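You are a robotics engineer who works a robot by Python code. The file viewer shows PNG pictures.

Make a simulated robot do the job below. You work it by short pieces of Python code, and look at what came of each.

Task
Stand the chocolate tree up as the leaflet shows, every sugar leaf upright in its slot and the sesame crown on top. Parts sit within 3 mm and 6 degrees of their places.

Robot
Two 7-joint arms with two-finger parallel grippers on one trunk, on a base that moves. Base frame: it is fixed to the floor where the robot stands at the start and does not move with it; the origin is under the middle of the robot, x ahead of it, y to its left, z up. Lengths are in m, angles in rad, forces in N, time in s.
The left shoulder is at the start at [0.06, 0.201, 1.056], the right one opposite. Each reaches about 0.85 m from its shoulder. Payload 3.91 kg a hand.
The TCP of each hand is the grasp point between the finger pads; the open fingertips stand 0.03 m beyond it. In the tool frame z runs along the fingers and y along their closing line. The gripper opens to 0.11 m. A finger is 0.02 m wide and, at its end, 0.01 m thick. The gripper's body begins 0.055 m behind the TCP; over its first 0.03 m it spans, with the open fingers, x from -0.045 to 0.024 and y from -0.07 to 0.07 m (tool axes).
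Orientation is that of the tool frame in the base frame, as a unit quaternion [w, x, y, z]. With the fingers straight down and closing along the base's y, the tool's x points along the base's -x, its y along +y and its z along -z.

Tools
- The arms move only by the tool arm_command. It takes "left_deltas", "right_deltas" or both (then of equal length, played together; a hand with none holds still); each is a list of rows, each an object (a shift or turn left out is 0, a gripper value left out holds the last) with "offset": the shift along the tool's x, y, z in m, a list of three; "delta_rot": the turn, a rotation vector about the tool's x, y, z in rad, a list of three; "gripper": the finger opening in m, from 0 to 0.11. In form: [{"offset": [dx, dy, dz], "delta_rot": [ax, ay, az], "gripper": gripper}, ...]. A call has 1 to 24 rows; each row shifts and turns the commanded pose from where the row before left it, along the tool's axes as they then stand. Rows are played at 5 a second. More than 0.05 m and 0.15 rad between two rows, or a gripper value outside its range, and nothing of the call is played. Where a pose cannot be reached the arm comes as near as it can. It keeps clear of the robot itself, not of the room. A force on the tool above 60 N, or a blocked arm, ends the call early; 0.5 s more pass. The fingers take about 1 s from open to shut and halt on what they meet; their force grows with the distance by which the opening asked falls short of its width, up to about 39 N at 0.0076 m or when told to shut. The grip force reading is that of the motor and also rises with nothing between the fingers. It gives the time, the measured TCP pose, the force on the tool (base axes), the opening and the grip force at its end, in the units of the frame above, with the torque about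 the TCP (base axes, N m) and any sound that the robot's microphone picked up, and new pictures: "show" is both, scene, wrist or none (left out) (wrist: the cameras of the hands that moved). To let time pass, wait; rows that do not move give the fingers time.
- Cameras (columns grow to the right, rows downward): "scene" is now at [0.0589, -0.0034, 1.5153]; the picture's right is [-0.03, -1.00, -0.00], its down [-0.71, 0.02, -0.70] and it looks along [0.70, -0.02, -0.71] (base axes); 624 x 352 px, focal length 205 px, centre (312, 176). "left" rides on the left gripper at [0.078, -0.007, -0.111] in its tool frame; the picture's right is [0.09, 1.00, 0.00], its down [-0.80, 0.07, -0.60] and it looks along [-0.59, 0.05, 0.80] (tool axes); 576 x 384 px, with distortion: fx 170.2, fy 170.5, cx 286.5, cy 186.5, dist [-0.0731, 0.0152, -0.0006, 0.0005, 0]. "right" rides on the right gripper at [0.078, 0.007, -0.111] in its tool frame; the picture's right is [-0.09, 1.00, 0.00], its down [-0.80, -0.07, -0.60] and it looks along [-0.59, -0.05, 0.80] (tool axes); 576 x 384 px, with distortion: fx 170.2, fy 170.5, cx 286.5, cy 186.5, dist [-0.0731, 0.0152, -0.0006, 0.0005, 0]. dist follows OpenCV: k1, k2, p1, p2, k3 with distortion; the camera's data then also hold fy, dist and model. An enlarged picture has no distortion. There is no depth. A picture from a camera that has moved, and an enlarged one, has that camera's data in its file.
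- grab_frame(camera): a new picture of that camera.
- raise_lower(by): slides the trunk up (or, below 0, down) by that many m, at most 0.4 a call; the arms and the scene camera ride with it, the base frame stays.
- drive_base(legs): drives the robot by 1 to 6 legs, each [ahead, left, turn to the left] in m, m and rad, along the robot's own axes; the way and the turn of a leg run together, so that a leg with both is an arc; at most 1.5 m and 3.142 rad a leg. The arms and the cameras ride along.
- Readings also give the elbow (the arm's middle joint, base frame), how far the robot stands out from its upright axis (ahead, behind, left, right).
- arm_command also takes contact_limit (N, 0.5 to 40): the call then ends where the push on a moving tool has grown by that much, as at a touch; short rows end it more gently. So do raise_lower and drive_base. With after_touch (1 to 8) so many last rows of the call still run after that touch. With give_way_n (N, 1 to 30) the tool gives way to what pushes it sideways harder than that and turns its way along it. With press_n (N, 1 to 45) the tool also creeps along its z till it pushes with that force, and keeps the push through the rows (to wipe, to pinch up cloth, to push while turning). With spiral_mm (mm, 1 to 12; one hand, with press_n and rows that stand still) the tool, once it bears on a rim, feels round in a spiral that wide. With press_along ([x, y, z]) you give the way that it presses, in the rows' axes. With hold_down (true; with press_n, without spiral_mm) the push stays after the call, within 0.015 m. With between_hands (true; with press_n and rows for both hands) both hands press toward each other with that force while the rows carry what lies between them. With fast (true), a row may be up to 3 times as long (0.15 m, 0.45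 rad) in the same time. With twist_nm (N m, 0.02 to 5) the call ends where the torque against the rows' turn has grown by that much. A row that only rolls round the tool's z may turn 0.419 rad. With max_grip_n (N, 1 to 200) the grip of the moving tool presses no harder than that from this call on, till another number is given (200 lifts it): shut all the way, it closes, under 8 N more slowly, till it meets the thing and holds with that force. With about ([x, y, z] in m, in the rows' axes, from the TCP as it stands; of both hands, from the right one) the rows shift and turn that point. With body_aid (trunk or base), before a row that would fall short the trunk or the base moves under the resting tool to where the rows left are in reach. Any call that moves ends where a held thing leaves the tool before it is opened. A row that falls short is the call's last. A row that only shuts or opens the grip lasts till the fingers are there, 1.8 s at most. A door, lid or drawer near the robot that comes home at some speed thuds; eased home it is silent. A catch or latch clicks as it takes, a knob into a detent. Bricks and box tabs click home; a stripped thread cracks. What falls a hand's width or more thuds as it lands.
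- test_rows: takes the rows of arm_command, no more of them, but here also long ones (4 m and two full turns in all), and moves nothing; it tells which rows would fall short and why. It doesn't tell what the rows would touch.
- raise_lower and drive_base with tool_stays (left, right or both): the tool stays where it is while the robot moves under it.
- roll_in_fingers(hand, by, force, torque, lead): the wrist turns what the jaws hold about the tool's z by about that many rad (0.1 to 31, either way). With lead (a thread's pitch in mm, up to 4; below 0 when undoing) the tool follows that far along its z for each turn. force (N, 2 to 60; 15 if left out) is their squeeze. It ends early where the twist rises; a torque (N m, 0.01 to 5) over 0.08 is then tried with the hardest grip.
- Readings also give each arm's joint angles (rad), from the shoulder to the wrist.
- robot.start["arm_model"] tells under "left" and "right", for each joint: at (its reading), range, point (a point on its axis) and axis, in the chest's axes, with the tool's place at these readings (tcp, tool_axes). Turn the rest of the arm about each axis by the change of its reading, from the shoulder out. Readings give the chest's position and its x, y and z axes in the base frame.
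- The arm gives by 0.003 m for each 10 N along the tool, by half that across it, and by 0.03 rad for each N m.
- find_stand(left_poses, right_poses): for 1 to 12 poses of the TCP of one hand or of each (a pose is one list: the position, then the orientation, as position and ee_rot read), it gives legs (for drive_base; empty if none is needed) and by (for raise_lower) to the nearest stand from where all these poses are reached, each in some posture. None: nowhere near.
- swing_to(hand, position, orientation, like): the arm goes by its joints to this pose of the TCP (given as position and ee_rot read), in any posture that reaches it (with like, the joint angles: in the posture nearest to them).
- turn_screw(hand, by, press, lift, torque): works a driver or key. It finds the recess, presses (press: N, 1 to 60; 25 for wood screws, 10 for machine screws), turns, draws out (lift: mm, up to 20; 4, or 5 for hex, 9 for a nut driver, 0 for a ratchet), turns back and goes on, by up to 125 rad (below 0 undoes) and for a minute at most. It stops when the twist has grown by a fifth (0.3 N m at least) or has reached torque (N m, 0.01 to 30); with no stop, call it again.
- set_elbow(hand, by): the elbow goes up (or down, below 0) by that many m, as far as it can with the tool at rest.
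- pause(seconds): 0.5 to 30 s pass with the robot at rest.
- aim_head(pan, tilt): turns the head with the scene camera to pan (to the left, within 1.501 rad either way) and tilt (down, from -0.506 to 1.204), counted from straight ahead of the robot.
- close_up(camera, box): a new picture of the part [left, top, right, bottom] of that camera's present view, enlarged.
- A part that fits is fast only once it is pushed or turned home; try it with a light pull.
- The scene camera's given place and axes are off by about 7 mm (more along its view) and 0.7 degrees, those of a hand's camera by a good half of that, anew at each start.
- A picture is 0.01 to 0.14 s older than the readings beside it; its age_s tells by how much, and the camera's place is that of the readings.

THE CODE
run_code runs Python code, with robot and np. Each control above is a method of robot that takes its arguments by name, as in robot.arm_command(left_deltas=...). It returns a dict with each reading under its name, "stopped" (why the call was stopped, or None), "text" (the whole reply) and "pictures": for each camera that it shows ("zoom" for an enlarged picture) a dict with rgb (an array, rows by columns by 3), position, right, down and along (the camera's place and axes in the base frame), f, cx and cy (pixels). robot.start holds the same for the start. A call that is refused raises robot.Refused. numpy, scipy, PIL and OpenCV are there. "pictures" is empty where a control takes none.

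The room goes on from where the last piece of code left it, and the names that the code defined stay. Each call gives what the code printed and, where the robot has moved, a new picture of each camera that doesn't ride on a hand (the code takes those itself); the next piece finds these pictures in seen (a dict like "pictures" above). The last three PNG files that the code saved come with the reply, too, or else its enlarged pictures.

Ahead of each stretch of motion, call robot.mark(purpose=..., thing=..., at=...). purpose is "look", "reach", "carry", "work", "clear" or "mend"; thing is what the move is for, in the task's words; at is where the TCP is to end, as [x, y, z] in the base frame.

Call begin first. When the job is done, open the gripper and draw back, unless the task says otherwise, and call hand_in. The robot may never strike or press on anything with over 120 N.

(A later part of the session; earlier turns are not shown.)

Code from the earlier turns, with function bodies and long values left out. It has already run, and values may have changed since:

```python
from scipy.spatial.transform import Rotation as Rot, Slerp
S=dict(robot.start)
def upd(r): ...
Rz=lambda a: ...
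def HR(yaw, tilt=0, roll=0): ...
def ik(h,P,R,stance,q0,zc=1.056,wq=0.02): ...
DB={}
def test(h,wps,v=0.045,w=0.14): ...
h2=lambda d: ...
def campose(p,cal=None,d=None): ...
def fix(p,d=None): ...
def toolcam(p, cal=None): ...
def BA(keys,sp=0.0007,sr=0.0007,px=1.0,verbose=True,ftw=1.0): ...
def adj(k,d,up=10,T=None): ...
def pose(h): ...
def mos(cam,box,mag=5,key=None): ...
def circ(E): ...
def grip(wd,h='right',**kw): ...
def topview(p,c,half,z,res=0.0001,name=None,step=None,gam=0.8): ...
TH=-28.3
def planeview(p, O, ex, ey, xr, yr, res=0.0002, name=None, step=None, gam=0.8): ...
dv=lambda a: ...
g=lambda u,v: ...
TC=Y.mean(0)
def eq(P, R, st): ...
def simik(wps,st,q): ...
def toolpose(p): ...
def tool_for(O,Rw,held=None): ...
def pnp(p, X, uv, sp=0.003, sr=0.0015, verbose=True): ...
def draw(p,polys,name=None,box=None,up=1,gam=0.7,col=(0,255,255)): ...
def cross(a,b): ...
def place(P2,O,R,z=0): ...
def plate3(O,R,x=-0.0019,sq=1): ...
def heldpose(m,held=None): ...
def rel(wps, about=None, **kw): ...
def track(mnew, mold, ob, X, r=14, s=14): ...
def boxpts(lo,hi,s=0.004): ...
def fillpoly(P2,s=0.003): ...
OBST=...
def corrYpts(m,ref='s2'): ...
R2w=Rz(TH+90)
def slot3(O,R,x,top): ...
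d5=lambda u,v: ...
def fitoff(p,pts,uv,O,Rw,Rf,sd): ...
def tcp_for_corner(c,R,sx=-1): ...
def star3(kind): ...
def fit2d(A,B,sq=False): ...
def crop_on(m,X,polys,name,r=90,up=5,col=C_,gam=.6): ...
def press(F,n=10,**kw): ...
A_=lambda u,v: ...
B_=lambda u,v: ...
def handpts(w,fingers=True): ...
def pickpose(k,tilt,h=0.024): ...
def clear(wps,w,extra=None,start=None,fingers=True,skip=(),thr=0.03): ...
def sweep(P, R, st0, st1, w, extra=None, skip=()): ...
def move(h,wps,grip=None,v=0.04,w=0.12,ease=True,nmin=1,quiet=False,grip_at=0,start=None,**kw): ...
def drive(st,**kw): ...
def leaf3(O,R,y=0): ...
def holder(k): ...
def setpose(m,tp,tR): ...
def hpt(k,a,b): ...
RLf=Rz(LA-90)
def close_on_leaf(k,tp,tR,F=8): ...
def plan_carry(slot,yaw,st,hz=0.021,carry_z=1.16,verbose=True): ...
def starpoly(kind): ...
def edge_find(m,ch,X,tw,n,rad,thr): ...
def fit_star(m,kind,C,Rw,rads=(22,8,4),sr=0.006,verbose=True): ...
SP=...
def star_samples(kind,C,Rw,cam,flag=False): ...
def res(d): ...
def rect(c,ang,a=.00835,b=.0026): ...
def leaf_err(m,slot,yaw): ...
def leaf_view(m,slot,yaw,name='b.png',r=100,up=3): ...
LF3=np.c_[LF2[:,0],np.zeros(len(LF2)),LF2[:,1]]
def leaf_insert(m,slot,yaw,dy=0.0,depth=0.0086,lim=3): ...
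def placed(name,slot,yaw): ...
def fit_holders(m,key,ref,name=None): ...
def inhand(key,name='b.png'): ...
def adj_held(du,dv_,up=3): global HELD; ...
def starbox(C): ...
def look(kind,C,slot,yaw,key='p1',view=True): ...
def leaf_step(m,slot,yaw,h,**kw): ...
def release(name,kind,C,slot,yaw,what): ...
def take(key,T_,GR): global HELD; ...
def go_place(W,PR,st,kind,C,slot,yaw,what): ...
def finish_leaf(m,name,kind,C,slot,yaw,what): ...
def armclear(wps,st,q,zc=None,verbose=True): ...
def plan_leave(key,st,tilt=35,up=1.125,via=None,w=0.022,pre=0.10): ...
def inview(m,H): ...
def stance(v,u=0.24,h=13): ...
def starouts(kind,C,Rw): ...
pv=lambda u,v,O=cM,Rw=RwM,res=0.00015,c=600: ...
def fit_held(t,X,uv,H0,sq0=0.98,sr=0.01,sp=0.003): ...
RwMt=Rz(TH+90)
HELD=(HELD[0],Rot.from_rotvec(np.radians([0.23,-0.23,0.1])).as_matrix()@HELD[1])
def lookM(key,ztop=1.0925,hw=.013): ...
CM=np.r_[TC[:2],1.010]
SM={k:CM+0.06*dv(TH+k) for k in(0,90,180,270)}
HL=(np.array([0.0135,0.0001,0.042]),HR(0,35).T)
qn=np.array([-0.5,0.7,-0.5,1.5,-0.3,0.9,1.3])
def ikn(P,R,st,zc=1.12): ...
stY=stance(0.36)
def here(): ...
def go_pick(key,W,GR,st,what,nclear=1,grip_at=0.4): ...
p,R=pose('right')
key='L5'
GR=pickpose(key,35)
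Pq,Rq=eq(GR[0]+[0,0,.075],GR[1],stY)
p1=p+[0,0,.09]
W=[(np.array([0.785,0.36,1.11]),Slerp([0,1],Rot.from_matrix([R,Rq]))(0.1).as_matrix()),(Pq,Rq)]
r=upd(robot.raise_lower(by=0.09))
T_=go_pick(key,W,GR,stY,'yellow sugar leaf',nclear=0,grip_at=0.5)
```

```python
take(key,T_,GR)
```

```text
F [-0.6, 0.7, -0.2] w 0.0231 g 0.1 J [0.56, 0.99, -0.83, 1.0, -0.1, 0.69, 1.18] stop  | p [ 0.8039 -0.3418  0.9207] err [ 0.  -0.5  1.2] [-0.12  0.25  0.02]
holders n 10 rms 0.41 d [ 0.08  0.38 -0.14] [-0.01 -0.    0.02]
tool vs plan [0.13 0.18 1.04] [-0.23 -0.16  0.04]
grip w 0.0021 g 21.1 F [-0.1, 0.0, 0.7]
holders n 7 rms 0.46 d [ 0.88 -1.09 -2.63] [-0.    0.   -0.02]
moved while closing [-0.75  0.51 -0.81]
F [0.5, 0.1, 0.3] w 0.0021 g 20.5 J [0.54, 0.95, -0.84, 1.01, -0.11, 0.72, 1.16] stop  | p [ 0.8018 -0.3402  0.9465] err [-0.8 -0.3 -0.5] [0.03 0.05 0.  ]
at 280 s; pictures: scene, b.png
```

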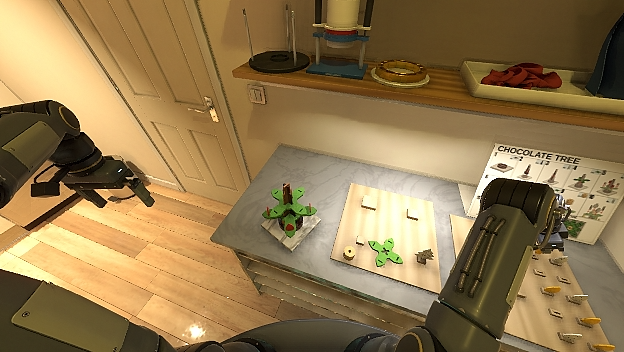

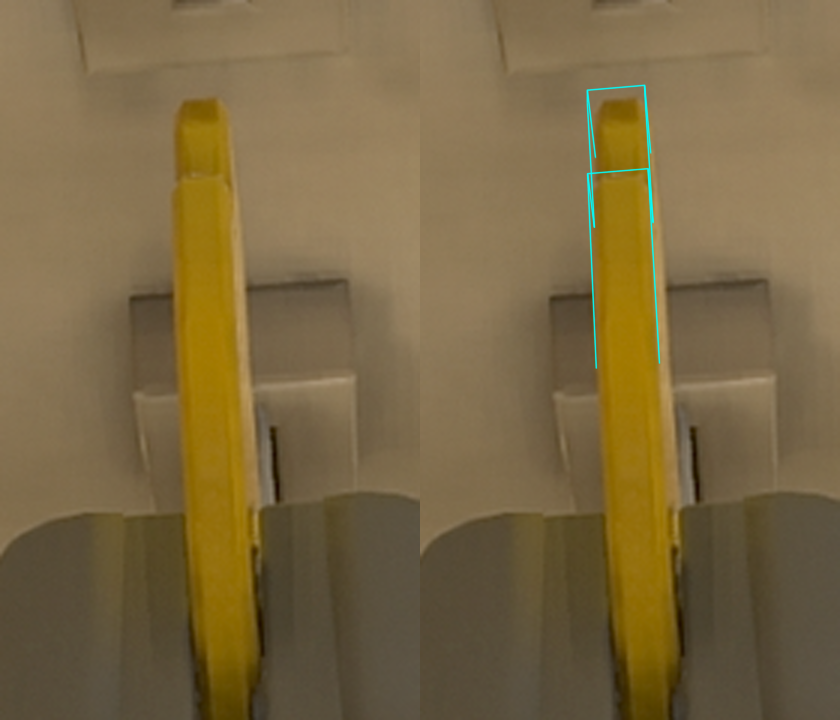

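```python
adj_held(5,6);SP['M']['grow']=0.0002
def plan_carry2(slot,yaw,carry_z,mids=None,hz=0.021,w_rel=0.014,verbose=True):
    Rw=Rz(yaw);P,R=tool_for(slot+[0,0,hz],Rw);p,R0=pose('right');ex=LF3@HELD[1].T+HELD[0]
    top=np.r_[P[:2],max(carry_z,P[2]+0.03)];sl=Slerp([0,1],Rot.from_matrix([R0,R]))
    pts=[np.r_[p[:2]*0.9+top[:2]*0.1,max(p[2]+0.04,1.0)]]+[np.array(a) for a in(mids or [])]+[top]
    c=np.cumsum([np.linalg.norm(b-a) for a,b in zip([p]+pts[:-1],pts)]);c=np.minimum(c/c[-1]*1.1,1)
    W=[(a,sl(t).as_matrix()) for a,t in zip(pts,c)]
    print('carry',end=' ');clear(W,0.003,ex);print('down',end=' ');clear([(P-[0,0,hz],R)],w_rel,start=(top,R))
    test('right',W+[(P-[0,0,hz],R)]);armclear([(p,R0)]+W+[(P-[0,0,hz],R)],here(),np.array(S['right_joint angles']),verbose=verbose)
    return W,(P,R)
def go_place2(W,PR,kind,C,slot,yaw,what):
    P,R=PR
    robot.mark(purpose='carry',thing=what,at=[float(x) for x in P-[0,0,.019]])
    r=move('right',W+[(P,R)],v=0.04,w=0.13)
    if r['stopped']: return
    m=look(kind,C,slot,yaw,view=False);leaf_view(m,slot,yaw,'a.png')
    O,Rw=heldpose(m)
    if np.linalg.norm((O-slot)[:2])>0.005 or abs(O[2]-slot[2]-0.021)>0.005: print('off');return m
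    r=leaf_step(m,slot,yaw,0.0025)
    return look(kind,C,slot,yaw)
slot=SM[90];yaw=TH
W,PR=plan_carry2(slot,yaw,1.15,mids=[(0.77,0.36,1.15)])
```

```text
carry 80 {'table': (0.0279, 0), 'plate2': (0.0093, 74, [0.025, 0.0, 0.047]), 'plate1': (0.0127, 75, [0.025, 0.0, 0.045])}
down 10 {'table': (0.1554, 9), 'plate1': (0.017, 8, [-0.004, -0.024, 0.008]), 'starM': (0.0114, 9, [0.01, -0.015, 0.03]), 'plate2': (0.0258, 9, [-0.022, -0.045, -0.055])}
every row is in reach
   [ 0.21  0.76 -0.95  1.38 -0.23  0.61  1.17] e 0.000 m 1.27 [(0.62, 1.34), (0.68, 1.28), (0.81, 1.17), (0.81, 1.11)]
   [-1.3   0.79 -1.01  1.61 -0.31  1.05  1.44] e 0.000 m 0.95 [(0.38, 1.42), (0.46, 1.39), (0.62, 1.32), (0.65, 1.26)]
   [-1.12  1.19 -0.78  0.84 -0.16  1.38  1.39] e 0.000 m 0.63 [(0.42, 1.34), (0.48, 1.33), (0.6, 1.32), (0.64, 1.26)]
   [-1.13  1.29 -0.77  1.01 -0.14  1.15  1.49] e 0.000 m 0.77 [(0.41, 1.31), (0.47, 1.28), (0.6, 1.22), (0.64, 1.16)]
arm axis to shelf (np.float64(0.149), array([ 0.784, -0.111,  1.184]), array([ 0.8  , -0.249,  1.   ]))
at 280 s; pictures: scene
```

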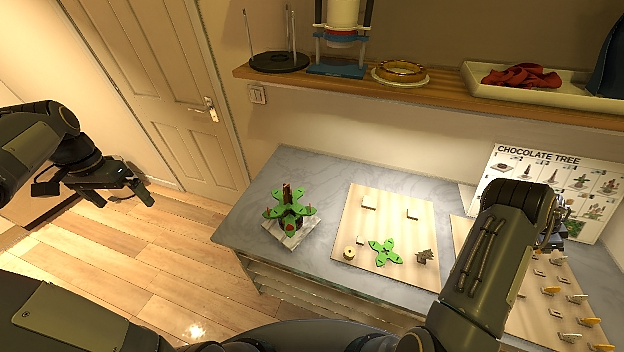

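```python
W,PR=plan_carry2(slot,yaw,1.165,mids=[(0.78,0.40,1.165)],verbose=False)
m=go_place2(W,PR,'M',CM,slot,yaw,'yellow sugar leaf')
draw(m,starouts('M',CM,R2w),'c.png',up=0.7,gam=.8,col=(255,0,255))
```

```text
carry 80 {'table': (0.0279, 0), 'plate2': (0.0225, 74, [0.025, 0.0, 0.047]), 'plate1': (0.0243, 75, [0.025, 0.0, 0.047])}
down 11 {'table': (0.1554, 10), 'plate1': (0.017, 9, [-0.004, -0.024, 0.008]), 'starM': (0.0114, 10, [0.01, -0.015, 0.03]), 'plate2': (0.0258, 10, [-0.022, -0.045, -0.055])}
every row is in reach
arm axis to shelf (np.float64(0.149), array([ 0.784, -0.111,  1.184]), array([ 0.8  , -0.249,  1.   ]))
F [-0.1, 0.0, 0.4] w 0.0021 g 20.5 J [-1.13, 1.25, -0.75, 1.0, -0.17, 1.19, 1.49] stop  | p [0.7867 0.5683 1.0746] err [ 1.9 -1.8  2. ] [-0.09 -0.5  -0.07]
star fit n 197 med|e| 0.24 mean 0.09 d mm [ 0.05  0.08 -0.92] [ 0.07 -0.02 -0.03]
tab rel slot mm [ 2.91 -0.42 11.09] deg [ 0.23 -0.46 -0.1 ]
F [0.3, -0.2, 0.2] w 0.0021 g 20.8 J [-1.14, 1.26, -0.75, 1.0, -0.17, 1.18, 1.5] stop  | p [0.7841 0.5702 1.0668] err [-0.2  0.2  0.8] [ 0.05 -0.12 -0.12]
star fit n 202 med|e| 0.2 mean 0.09 d mm [0.87 0.09 0.7 ] [0.09 0.15 0.08]
tab rel slot mm [0.31 0.67 4.54] deg [ 0.26 -0.39 -0.11]
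at 289 s; pictures: scene, a.png, b.png, c.png
```

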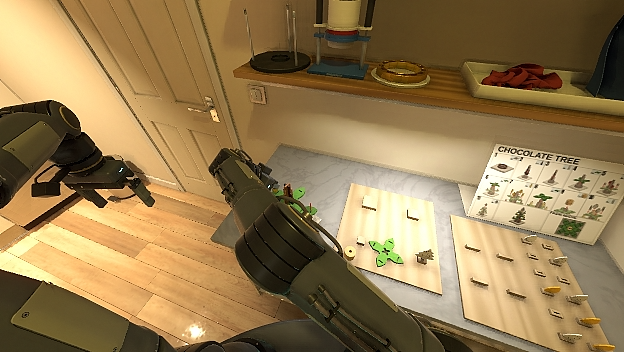

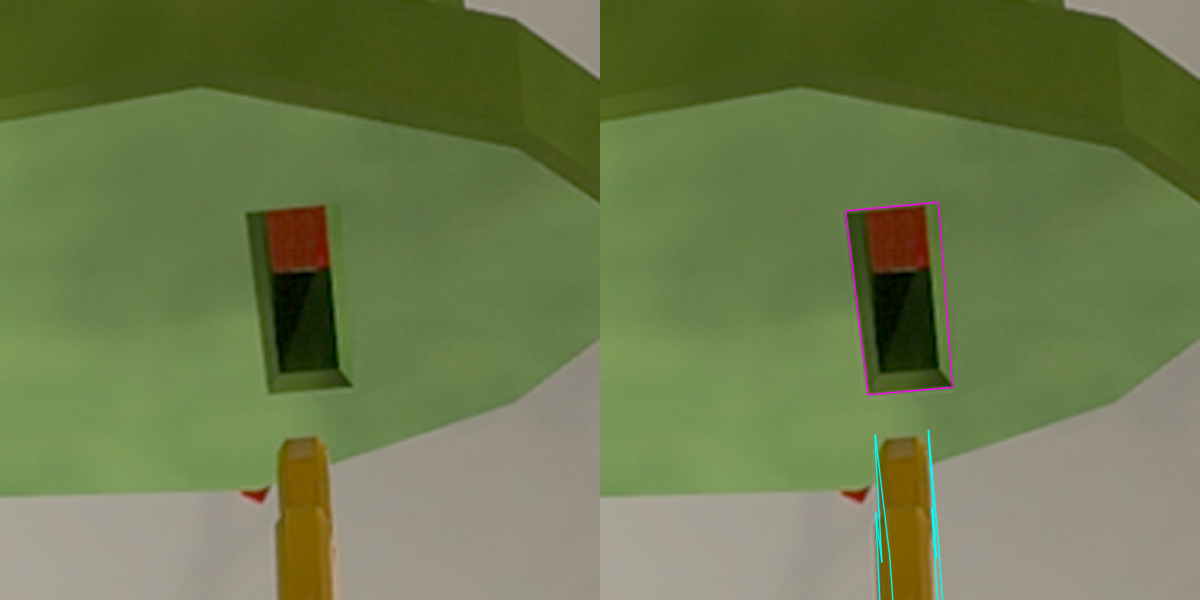

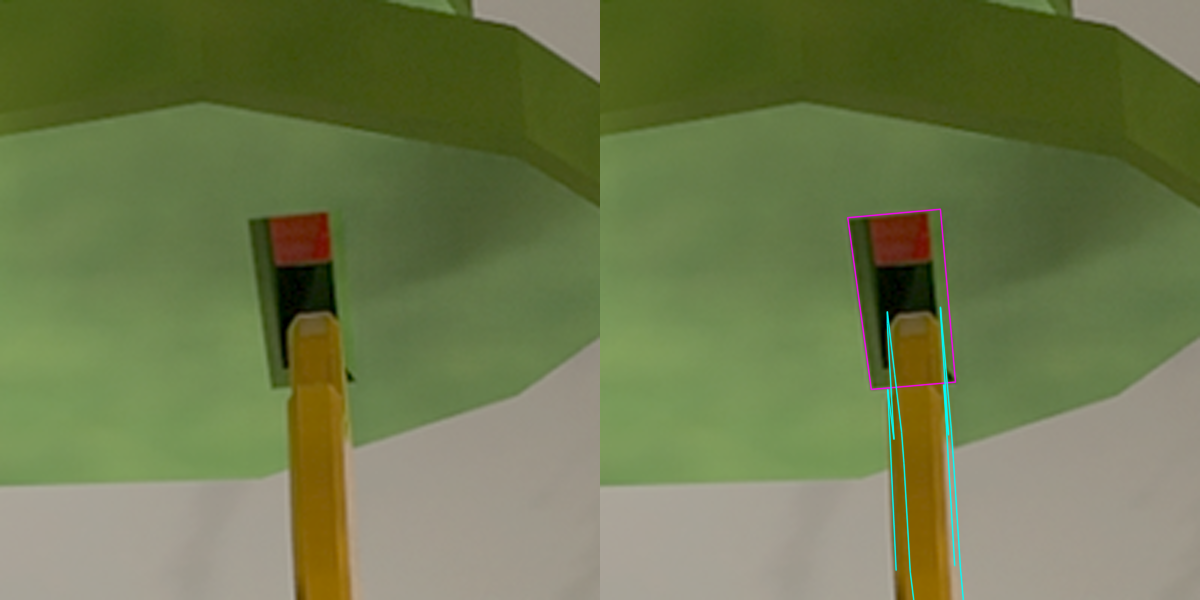

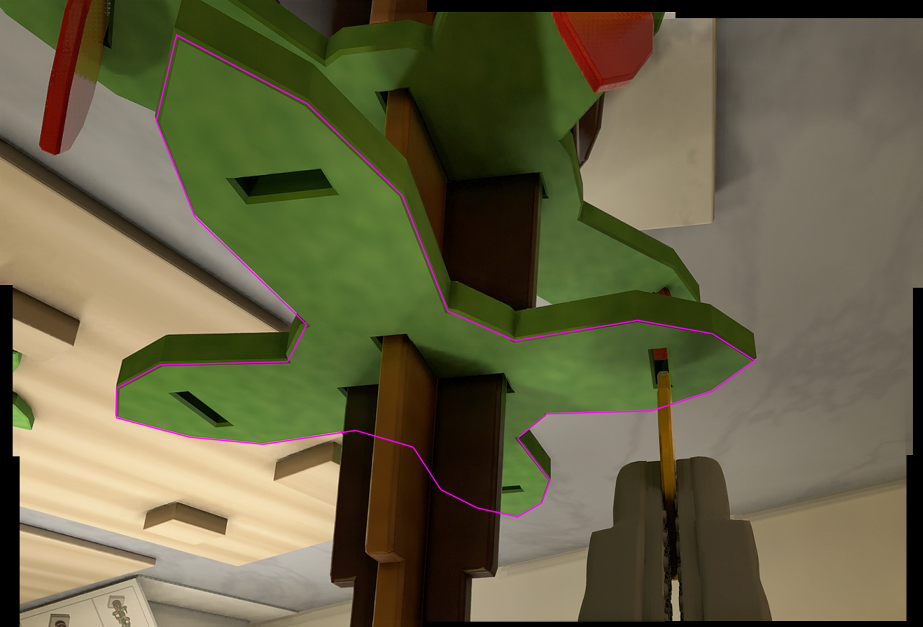

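```python
def seat(m,name,kind,C,slot,yaw,what):
    tab,_=leaf_err(m,slot,yaw);e=Rz(yaw).T@(tab-slot)
    if abs(e[0])>0.0008 or abs(e[1])>0.0007:
        r=leaf_step(m,slot,yaw,max(0.001,min(0.0012,e[2]-0.0008)),contact_limit=3)
        m=look(kind,C,slot,yaw);tab,_=leaf_err(m,slot,yaw);e=Rz(yaw).T@(tab-slot)
        if abs(e[0])>0.0013 or abs(e[1])>0.0011: print('not centred');return False
    return finish_leaf(m,name,kind,C,slot,yaw,what)
print(seat(m,'yelA','M',CM,slot,yaw,'yellow sugar leaf'))
```

```text
tab rel slot mm [0.31 0.67 4.54] deg [ 0.26 -0.39 -0.11]
F [0.5, 0.5, 0.2] w 0.0021 g 20.4 J [-1.14, 1.28, -0.74, 1.02, -0.17, 1.15, 1.52] stop  | p [0.7824 0.5702 1.0526] err [-1.2  0.5 -1. ] [-0.09  0.14  0.14]
star fit n 207 med|e| 0.16 mean 0.05 d mm [4.33 2.31 0.81] [ 0.13  0.05 -1.36]
tab rel slot mm [ 0.67 -0.05 -9.39] deg [ 0.2  -0.38 -1.41]
star fit n 206 med|e| 0.17 mean 0.06 d mm [4.35 2.44 0.53] [ 0.13  0.05 -1.38]
True
at 291 s; pictures: scene, b.png, c.png
```

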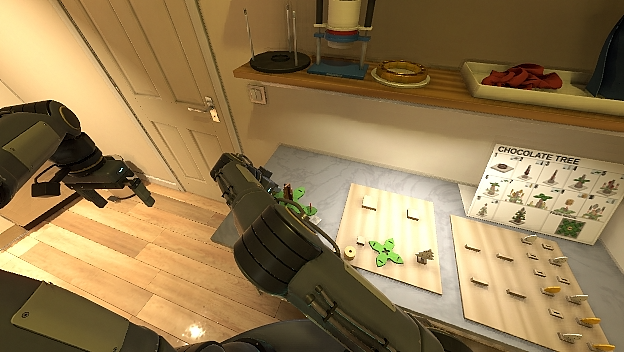

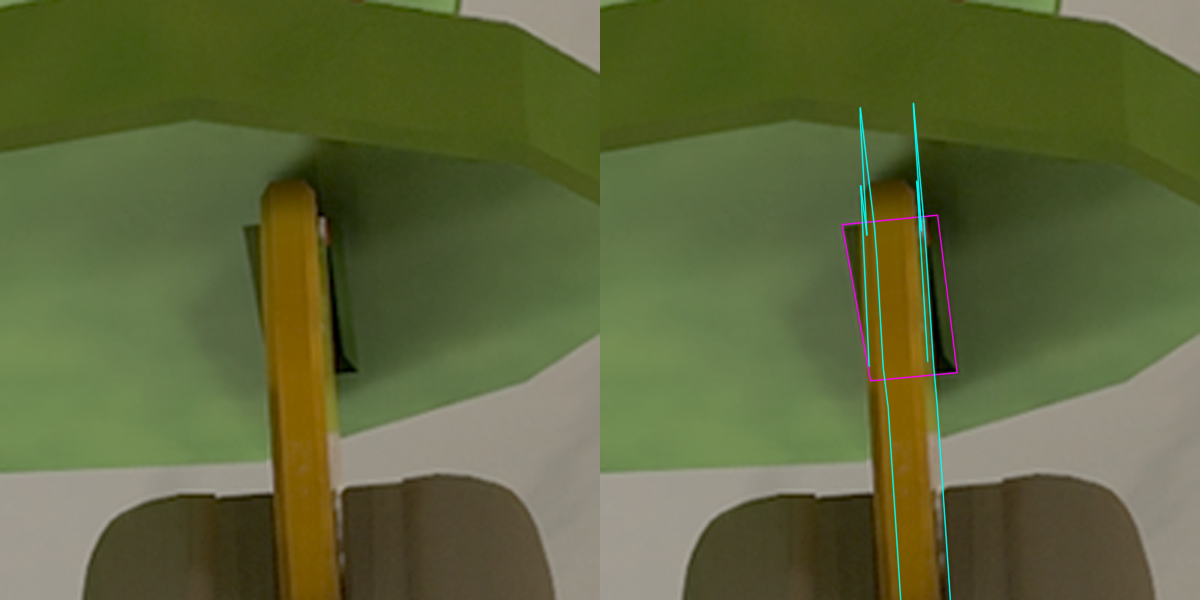

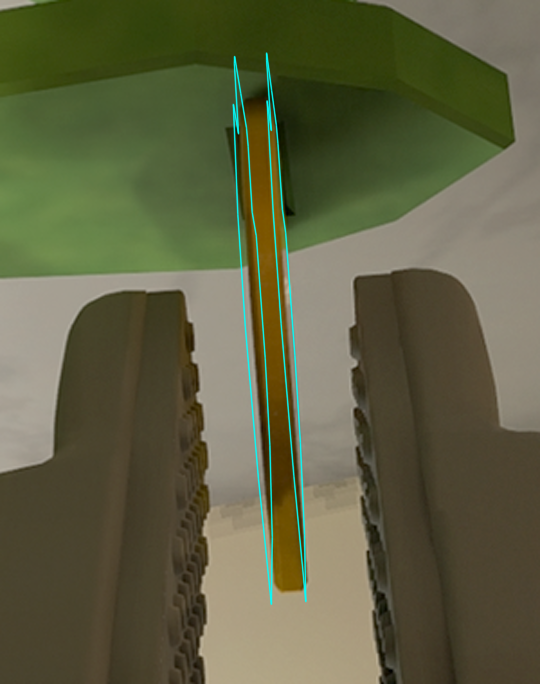

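```python
def plan_leave2(key,clr,mids,w=0.014,tilt=35,pre=0.085,verbose=True):
    G,Rg=pickpose(key,tilt);p,R=pose('right');sl=Slerp([0,1],Rot.from_matrix([R,Rg]))
    W=[(p+np.array(a),R) for a in clr]
    pts=[np.array(a) for a in mids]+[G+[0,0.01,pre]]
    c=np.cumsum([np.linalg.norm(b-a) for a,b in zip([W[-1][0]]+pts[:-1],pts)]);c=np.minimum(c/c[-1]*1.1,1)
    W+=[(a,sl(t).as_matrix()) for a,t in zip(pts,c)]
    print('leave',end=' ');clear(W,w);print('down',end=' ');clear([(G+[0,0,.038],Rg),(G,Rg)],0.022,start=W[-1]);test('right',W+[(G,Rg)])
    armclear([(p,R)]+W+[(G,Rg)],here(),np.array(S['right_joint angles']),verbose=verbose)
    return W,(G,Rg)
key='L3';W,GR=plan_leave2(key,[(0,0,.04),(-0.004,-0.006,.095)],[(0.76,0.42,1.15)])
```

```text
leave 84 {'yelA': (0.0061, 1, [-0.001, 0.007, 0.019]), 'starM': (0.0159, 0, [0.004, -0.015, 0.03]), 'table': (0.1082, 83), 'plate1': (0.0229, 2, [-0.007, -0.024, 0.0]), 'plate2': (0.0257, 11, [0.01, -0.015, 0.03])}
down 9 {'table': (0.0232, 8), 'lfL3': (0.011, 6, [0.01, -0.011, 0.027])}
every row is in reach
   [-1.14  1.24 -0.75  0.97 -0.18  1.24  1.47] e 0.000 m 0.77 [(0.41, 1.32), (0.47, 1.3), (0.6, 1.26), (0.63, 1.2)]
   [-1.14  1.17 -0.76  0.91 -0.19  1.35  1.42] e 0.000 m 0.66 [(0.41, 1.34), (0.47, 1.33), (0.59, 1.31), (0.63, 1.26)]
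   [-1.28  0.9  -0.92  1.44 -0.26  1.19  1.53] e 0.000 m 0.82 [(0.38, 1.41), (0.45, 1.38), (0.6, 1.32), (0.64, 1.26)]
   [ 0.4   0.6  -0.92  1.52 -0.31  0.52  1.16] e 0.000 m 1.14 [(0.59, 1.36), (0.63, 1.3), (0.72, 1.17), (0.72, 1.12)]
   [ 0.53  0.79 -0.85  1.49 -0.26  0.36  1.2 ] e 0.000 m 1.16 [(0.63, 1.3), (0.66, 1.24), (0.72, 1.09), (0.72, 1.03)]
arm axis to shelf (np.float64(0.209), array([ 0.702, -0.197,  1.172]), array([ 0.685, -0.314,  1.005]))
at 291 s; pictures: scene
```

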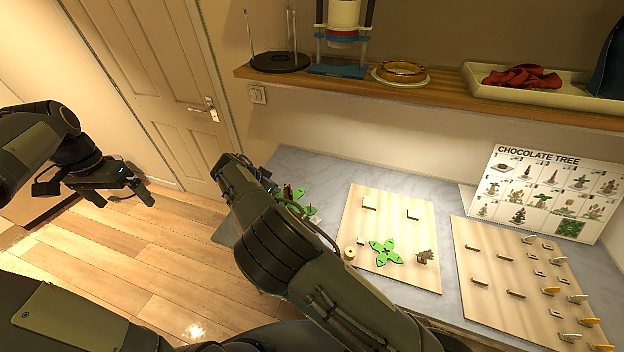

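```python
def fetch(key,W,GR,what,nclear=2):
    T_=go_pick(key,W,GR,None,what,nclear=nclear,grip_at=0.5)
    if T_ is None: return
    e=RLf.T@(T_[0]-GR[0])*1e3
    if np.abs(e[:2]).max()<5 and abs(e[2]-38)<5: return take(key,T_,GR)
    print('not taken')
fetch(key,W,GR,'yellow sugar leaf')
```

```text
F [-1.2, 0.0, 0.0] w 0.0218 g 0.0 J [0.48, 0.7, -0.89, 1.51, -0.26, 0.42, 1.16] stop  | p [ 0.683  -0.325   0.9527] err [-2.1 -1.2 -4.8] [ 0.05  0.32 -0.35]
holders n 16 rms 0.5 d [ 0.31  0.56 -0.97] [-0.02  0.05  0.13]
tool vs plan [ 0.98 -1.43 32.33] [-0.37 -0.03 -0.22]
not taken
at 300 s; pictures: scene, a.png
```

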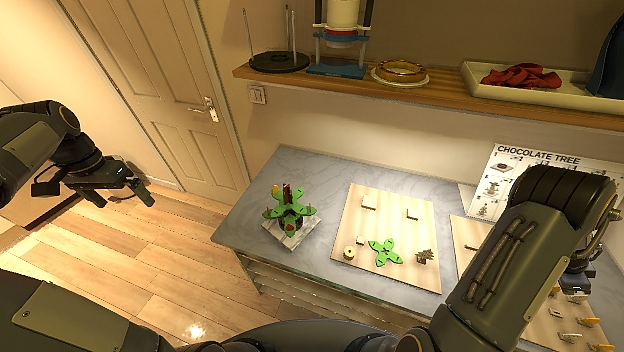

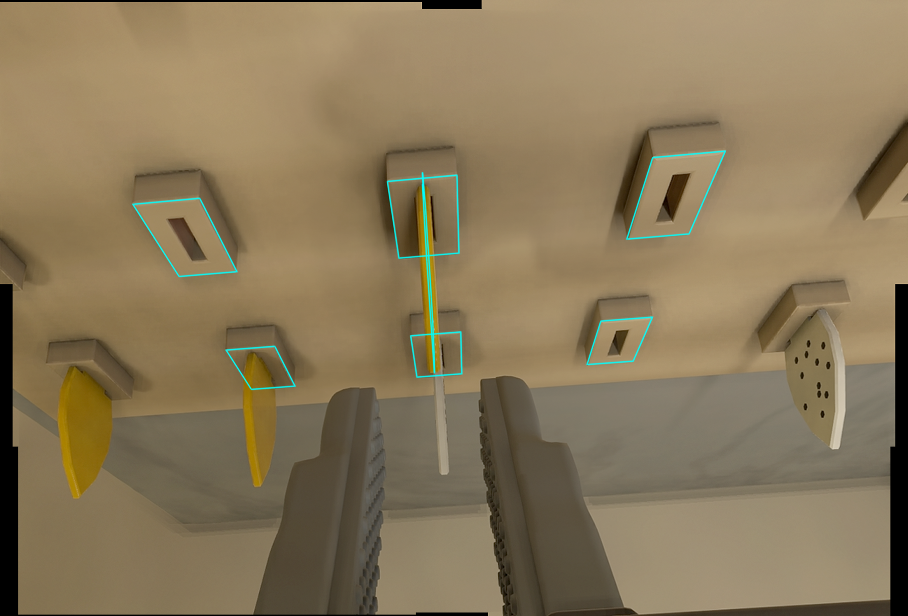

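```python
print(S['chest position']);T_=toolpose(DB['hi'+key]);take(key,T_,GR)
```

```text
[0.2849, 0.3292, 1.1199]
F [0.4, 0.5, -1.1] w 0.0218 g 0.1 J [0.51, 0.77, -0.87, 1.52, -0.24, 0.35, 1.18] stop  | p [ 0.6831 -0.3227  0.9231] err [-2.   1.1  3.6] [0.15 0.14 0.27]
holders n 15 rms 0.26 d [ 1.09 -0.85 -1.57] [-0.04 -0.12 -0.02]
tool vs plan [-0.05 -0.9   2.1 ] [-0.04  0.1   0.25]
grip w 0.0022 g 10.1 F [0.6, -0.1, 0.1]
holders n 15 rms 0.35 d [ 0.23  0.04 -1.43] [-0.04 -0.03 -0.01]
moved while closing [-0.9   0.59 -0.62]
F [0.4, -0.7, -0.5] w 0.0025 g 6.9 J [0.48, 0.72, -0.88, 1.52, -0.25, 0.4, 1.16] stop  | p [ 0.6843 -0.3241  0.9475] err [-0.1 -0.9  0.5] [-0.02 -0.   -0.04]
at 306 s; pictures: scene, b.png
```

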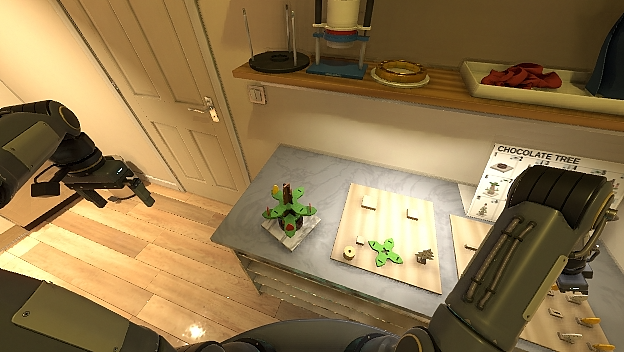

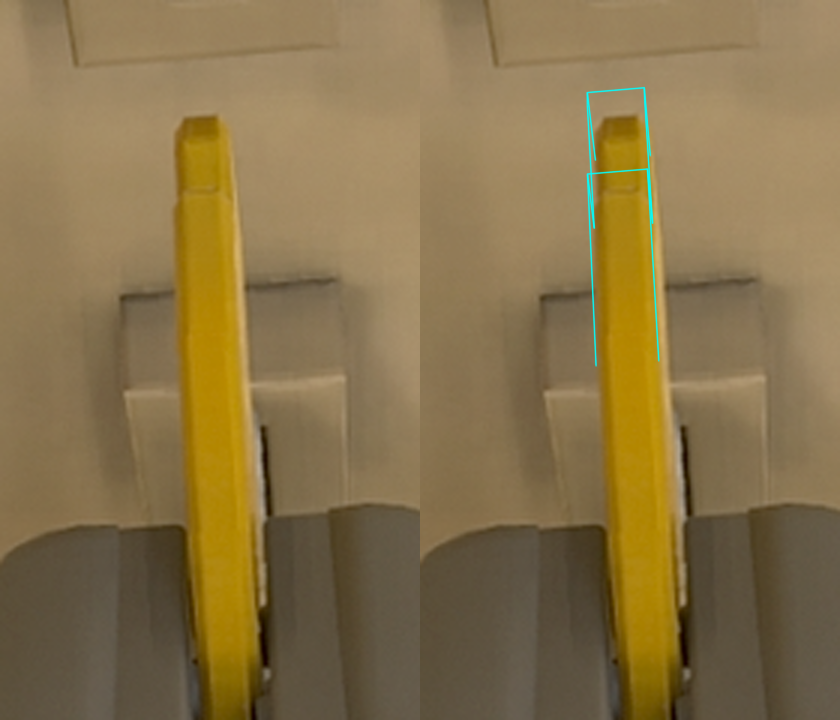

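```python
adj_held(5,20);slot=SM[270];yaw=TH
W,PR=plan_carry2(slot,yaw,1.105,mids=[(0.715,0.36,1.11)])
```

```text
carry 70 {'table': (0.0284, 0)}
down 6 {'plate1': (0.0173, 4, [-0.007, 0.024, 0.008]), 'table': (0.1558, 5), 'starM': (0.0118, 5, [0.01, 0.012, 0.03]), 'plate2': (0.0257, 5, [-0.019, 0.048, -0.055])}
every row is in reach
   [ 0.12  0.55 -1.08  1.77 -0.39  0.36  1.18] e 0.000 m 0.88 [(0.57, 1.38), (0.61, 1.31), (0.7, 1.17), (0.7, 1.11)]
   [-1.51  0.81 -1.12  1.86 -0.23  0.86  1.4 ] e 0.000 m 0.74 [(0.33, 1.42), (0.4, 1.38), (0.56, 1.28), (0.6, 1.22)]
   [-1.41  1.   -0.96  1.54 -0.13  0.99  1.41] e 0.000 m 0.84 [(0.34, 1.39), (0.41, 1.35), (0.56, 1.27), (0.59, 1.22)]
   [-1.38  1.08 -0.93  1.61 -0.1   0.87  1.46] e 0.000 m 0.87 [(0.34, 1.37), (0.41, 1.32), (0.56, 1.22), (0.59, 1.16)]
arm axis to shelf (np.float64(0.23), array([ 0.687, -0.128,  1.168]), array([ 0.689, -0.245,  1.   ]))
at 306 s; pictures: scene
```

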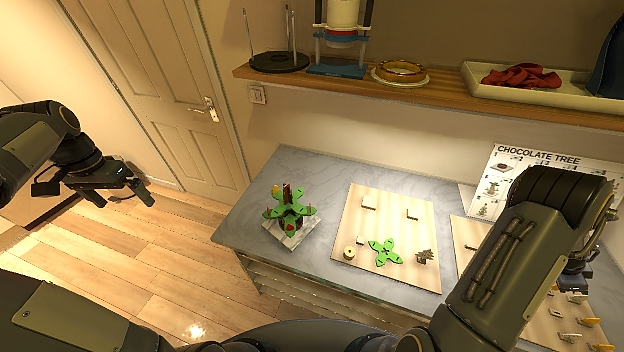

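```python
m=go_place2(W,PR,'M',CM,slot,yaw,'yellow sugar leaf')
```

```text
F [0.1, 0.0, -0.3] w 0.0025 g 7.0 J [-1.38, 1.02, -0.9, 1.57, -0.17, 0.93, 1.49] stop  | p [0.7284 0.4659 1.0748] err [1.1 1.1 1.7] [ 0.11 -0.42 -0.29]
star fit n 163 med|e| 0.17 mean 0.04 d mm [2.18 4.38 1.52] [ 0.04  0.07 -1.3 ]
tab rel slot mm [ 0.31  3.46 13.13] deg [ 0.3  -0.24 -1.59]
F [0.3, -0.1, -0.3] w 0.0025 g 6.8 J [-1.38, 1.03, -0.89, 1.61, -0.17, 0.88, 1.49] stop  | p [0.7264 0.4634 1.0635] err [-0.1  0.6 -0.7] [-0.12  0.15  0.06]
star fit n 178 med|e| 0.18 mean 0.05 d mm [1.5  4.12 1.22] [ 0.05 -0.02 -1.41]
tab rel slot mm [-0.67 -0.4   1.63] deg [ 0.17 -0.23 -0.53]
at 313 s; pictures: scene, a.png, b.png
```

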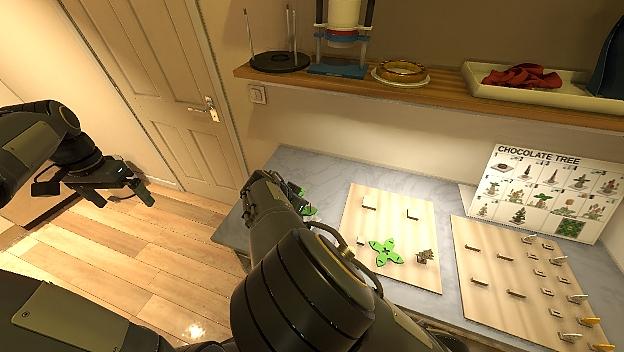

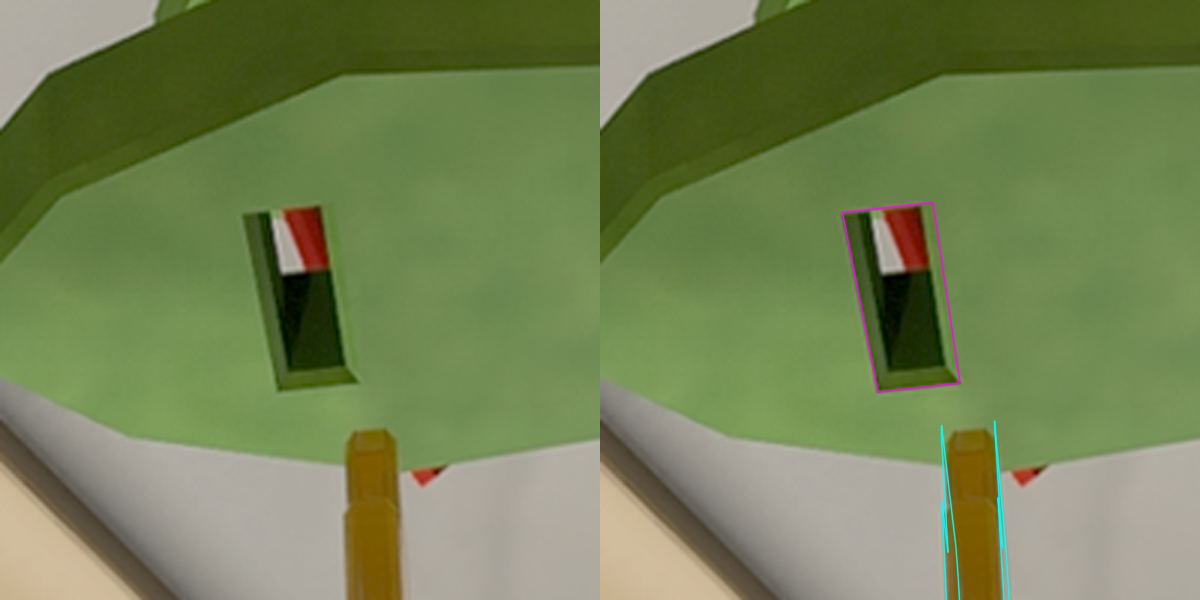

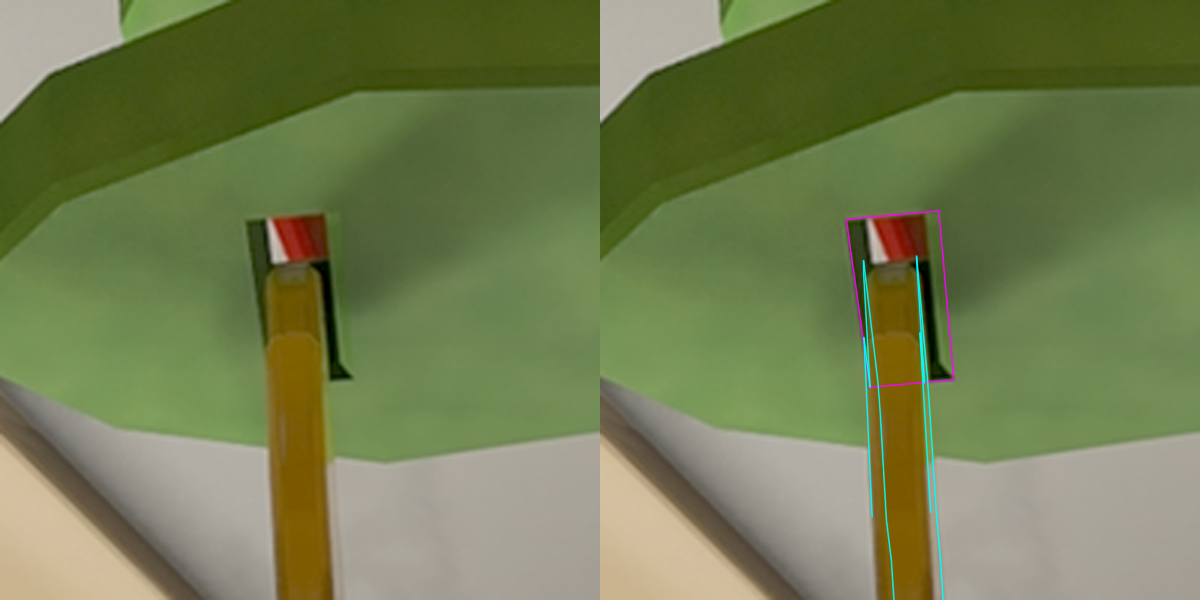

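```python
ok=seat(m,'yelB','M',CM,slot,yaw,'yellow sugar leaf');print(ok)
if ok: key='R2';W,GR=plan_leave2(key,[(0,0,.04),(-0.012,-0.03,.055)],[(0.69,0.30,1.11)])
```

```text
tab rel slot mm [-0.67 -0.4   1.63] deg [ 0.17 -0.23 -0.53]
F [0.0, 0.2, 0.5] w 0.0025 g 6.8 J [-1.38, 1.05, -0.89, 1.62, -0.17, 0.86, 1.5] stop  | p [0.7266 0.4638 1.0536] err [-0.5  0.4  0.3] [0.02 0.05 0.01]
star fit n 181 med|e| 0.17 mean 0.02 d mm [1.56 2.5  1.16] [ 0.04 -0.   -1.06]
tab rel slot mm [ 0.13 -0.47 -8.38] deg [ 0.15 -0.17 -0.17]
star fit n 189 med|e| 0.16 mean 0.05 d mm [1.06 1.56 0.75] [ 0.06 -0.05 -0.62]
True
leave 76 {'yelB': (0.0058, 0, [0.007, 0.007, 0.019]), 'starM': (0.0159, 0, [0.01, -0.015, 0.027]), 'table': (0.1082, 75), 'plate1': (0.0244, 3, [-0.004, 0.024, 0.008])}
down 9 {'table': (0.0232, 8), 'lfR2': (0.011, 6, [0.004, 0.011, 0.03])}
every row is in reach
   [-1.39  0.99 -0.91  1.57 -0.18  0.95  1.45] e 0.000 m 0.86 [(0.35, 1.39), (0.41, 1.35), (0.55, 1.26), (0.59, 1.2)]
   [-1.45  0.9  -0.96  1.68 -0.22  0.94  1.45] e 0.000 m 0.80 [(0.34, 1.41), (0.4, 1.37), (0.55, 1.28), (0.58, 1.22)]
   [-1.59  0.73 -1.21  2.01 -0.31  0.88  1.54] e 0.000 m 0.64 [(0.32, 1.44), (0.39, 1.39), (0.55, 1.28), (0.58, 1.22)]
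   [ 0.69  0.52 -0.76  1.5  -0.32  0.44  0.99] e 0.001 m 1.15 [(0.55, 1.36), (0.59, 1.3), (0.66, 1.17), (0.66, 1.12)]
   [ 0.8   0.72 -0.71  1.47 -0.27  0.28  1.03] e 0.000 m 1.18 [(0.59, 1.31), (0.61, 1.24), (0.66, 1.09), (0.66, 1.03)]
arm axis to shelf (np.float64(0.261), array([ 0.633, -0.253,  1.172]), array([ 0.616, -0.369,  1.005]))
at 315 s; pictures: scene, b.png, c.png
```

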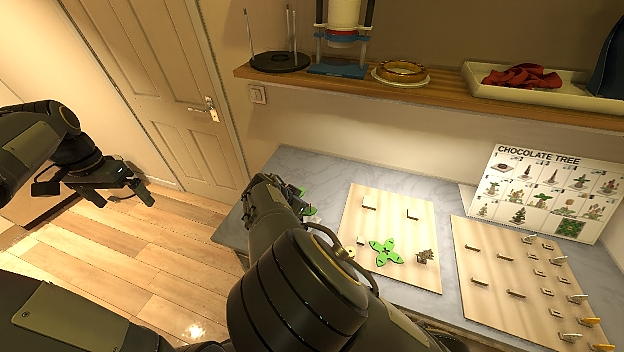

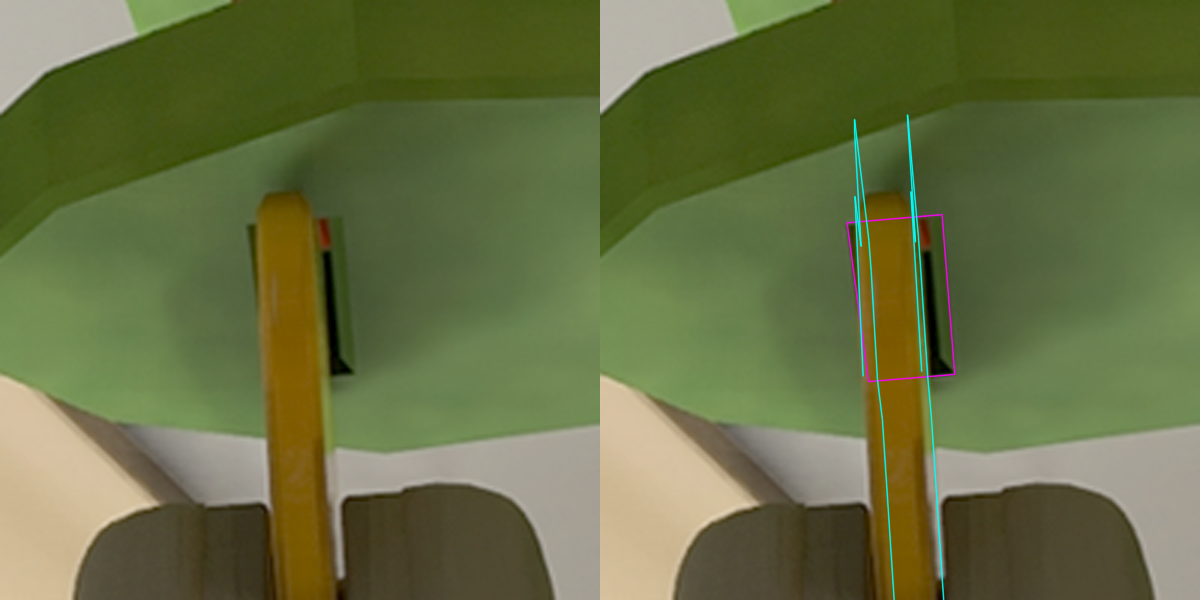

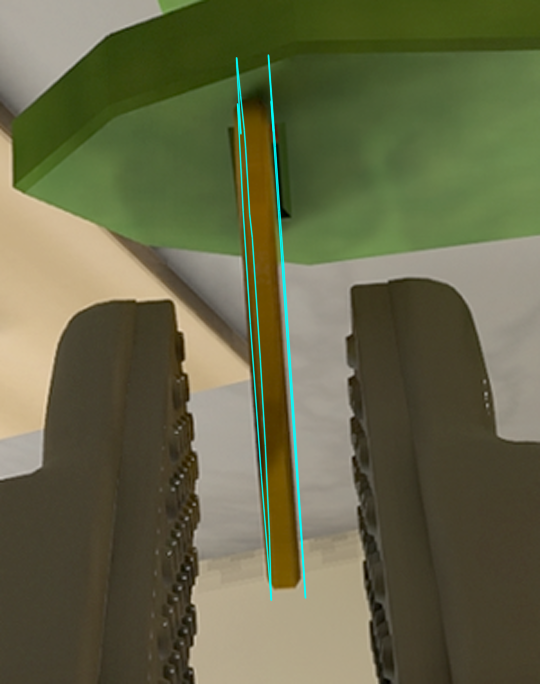

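```python
def fetch(key,W,GR,what,nclear=2):
    T_=go_pick(key,W,GR,None,what,nclear=nclear,grip_at=0.5)
    if T_ is None: return
    e=RLf.T@(T_[0]-GR[0])*1e3
    if np.abs(e[:2]).max()<5 and abs(e[2]-38)<8: return take(key,T_,GR)
    print('not taken')
fetch(key,W,GR,'yellow sugar leaf')
```

```text
F [-0.4, 0.1, -0.2] w 0.0226 g 0.0 J [0.77, 0.62, -0.71, 1.48, -0.29, 0.35, 1.01] stop  | p [ 0.6185 -0.3821  0.9562] err [ 2.3 -2.7 -1.3] [-0.21 -0.19  0.17]
holders n 8 rms 0.19 d [ 0.34 -1.15 -1.64] [0.   0.01 0.03]
tool vs plan [ 3.48  3.19 35.02] [ 0.2  -0.18  0.19]
F [0.9, 0.0, -0.5] w 0.0226 g 0.1 J [0.78, 0.7, -0.72, 1.5, -0.28, 0.27, 1.04] stop  | p [ 0.6155 -0.3769  0.923 ] err [-0.8  2.4  3.5] [-0.16 -0.1   0.22]
holders n 8 rms 0.2 d [ 0.41 -1.93 -2.91] [-0.01 -0.04 -0.02]
tool vs plan [-0.38 -0.45  0.58] [ 0.17 -0.14  0.2 ]
grip w 0.0019 g 21.0 F [-1.6, -0.9, 0.2]
holders n 7 rms 0.26 d [ 1.16 -0.44 -1.9 ] [-0.01 -0.01 -0.01]
moved while closing [-0.39 -0.33 -0.07]
F [-0.4, 0.8, 0.0] w 0.0019 g 20.1 J [0.76, 0.64, -0.73, 1.5, -0.28, 0.32, 1.01] stop  | p [ 0.6153 -0.3772  0.9463] err [-0.3  1.2 -0.5] [-0.02 -0.01  0.01]
at 328 s; pictures: scene, a.png, b.png
```

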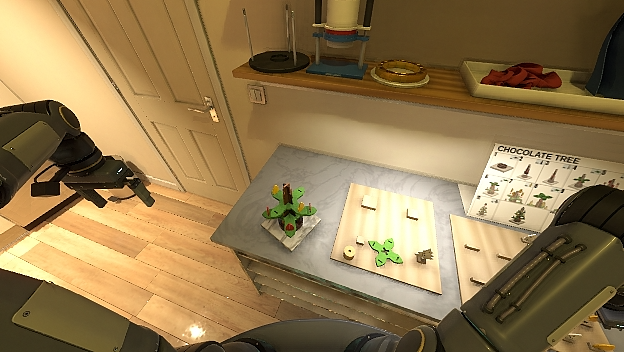

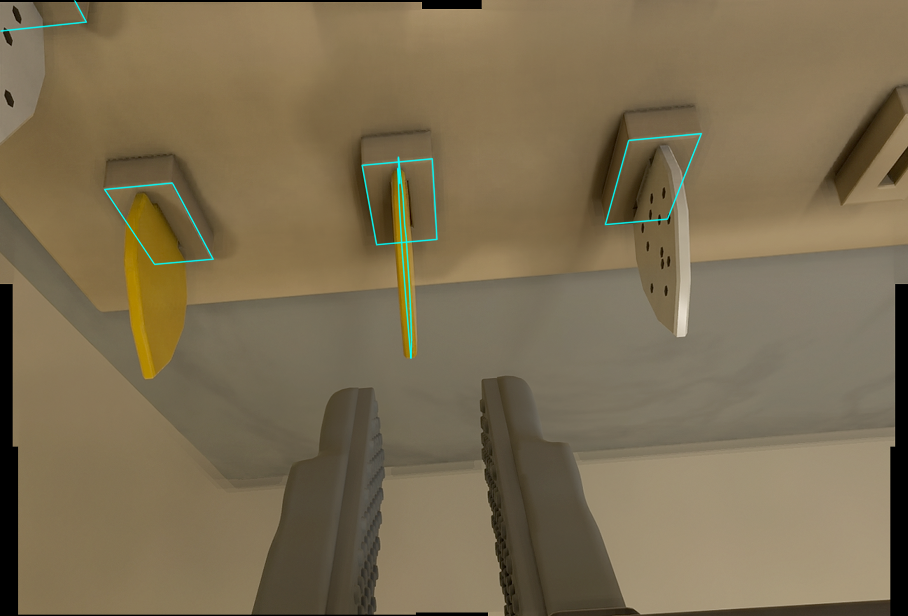

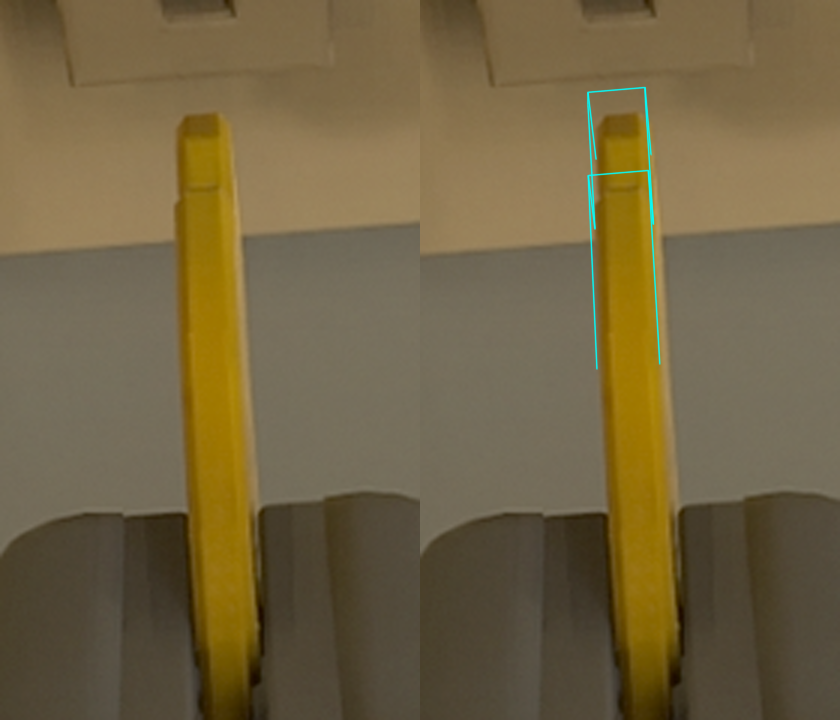

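```python
adj_held(5,18);slot=SM[0];yaw=TH+90
W,PR=plan_carry2(slot,yaw,1.105,mids=[(0.76,0.08,1.07),(0.81,0.38,1.105)])
```

```text
carry 76 {'table': (0.0278, 0)}
down 6 {'plate2': (0.0172, 4, [-0.007, 0.024, 0.008]), 'table': (0.1551, 5), 'starM': (0.0112, 5, [0.01, 0.012, 0.03]), 'plate1': (0.0256, 5, [-0.019, 0.048, -0.055])}
every row is in reach
   [ 0.5   0.37 -0.82  1.82 -0.49  0.19  0.88] e 0.000 m 0.83 [(0.52, 1.4), (0.56, 1.32), (0.63, 1.17), (0.64, 1.11)]
   [-1.59  0.03 -1.93  2.22 -0.71  0.26  0.42] e 0.001 m 0.43 [(0.4, 1.44), (0.47, 1.38), (0.63, 1.24), (0.67, 1.18)]
   [-2.25 -0.97 -1.57  1.92 -1.3   0.97  0.18] e 0.576 m 0.00 [(0.62, 1.23), (0.65, 1.24), (0.7, 1.26), (0.71, 1.2)]
   [-2.25 -1.05 -1.57  1.98 -1.39  0.87  0.22] e 1.334 m 0.00 [(0.63, 1.2), (0.65, 1.21), (0.68, 1.23), (0.7, 1.19)]
   [-2.25 -1.37 -1.57  2.   -1.69  1.    0.25] e 1.257 m 0.00 [(0.65, 1.1), (0.66, 1.12), (0.69, 1.17), (0.71, 1.12)]
arm axis to shelf (np.float64(0.196), array([0.738, 0.234, 1.233]), array([0.81 , 0.38 , 1.105]))
at 328 s; pictures: scene
```

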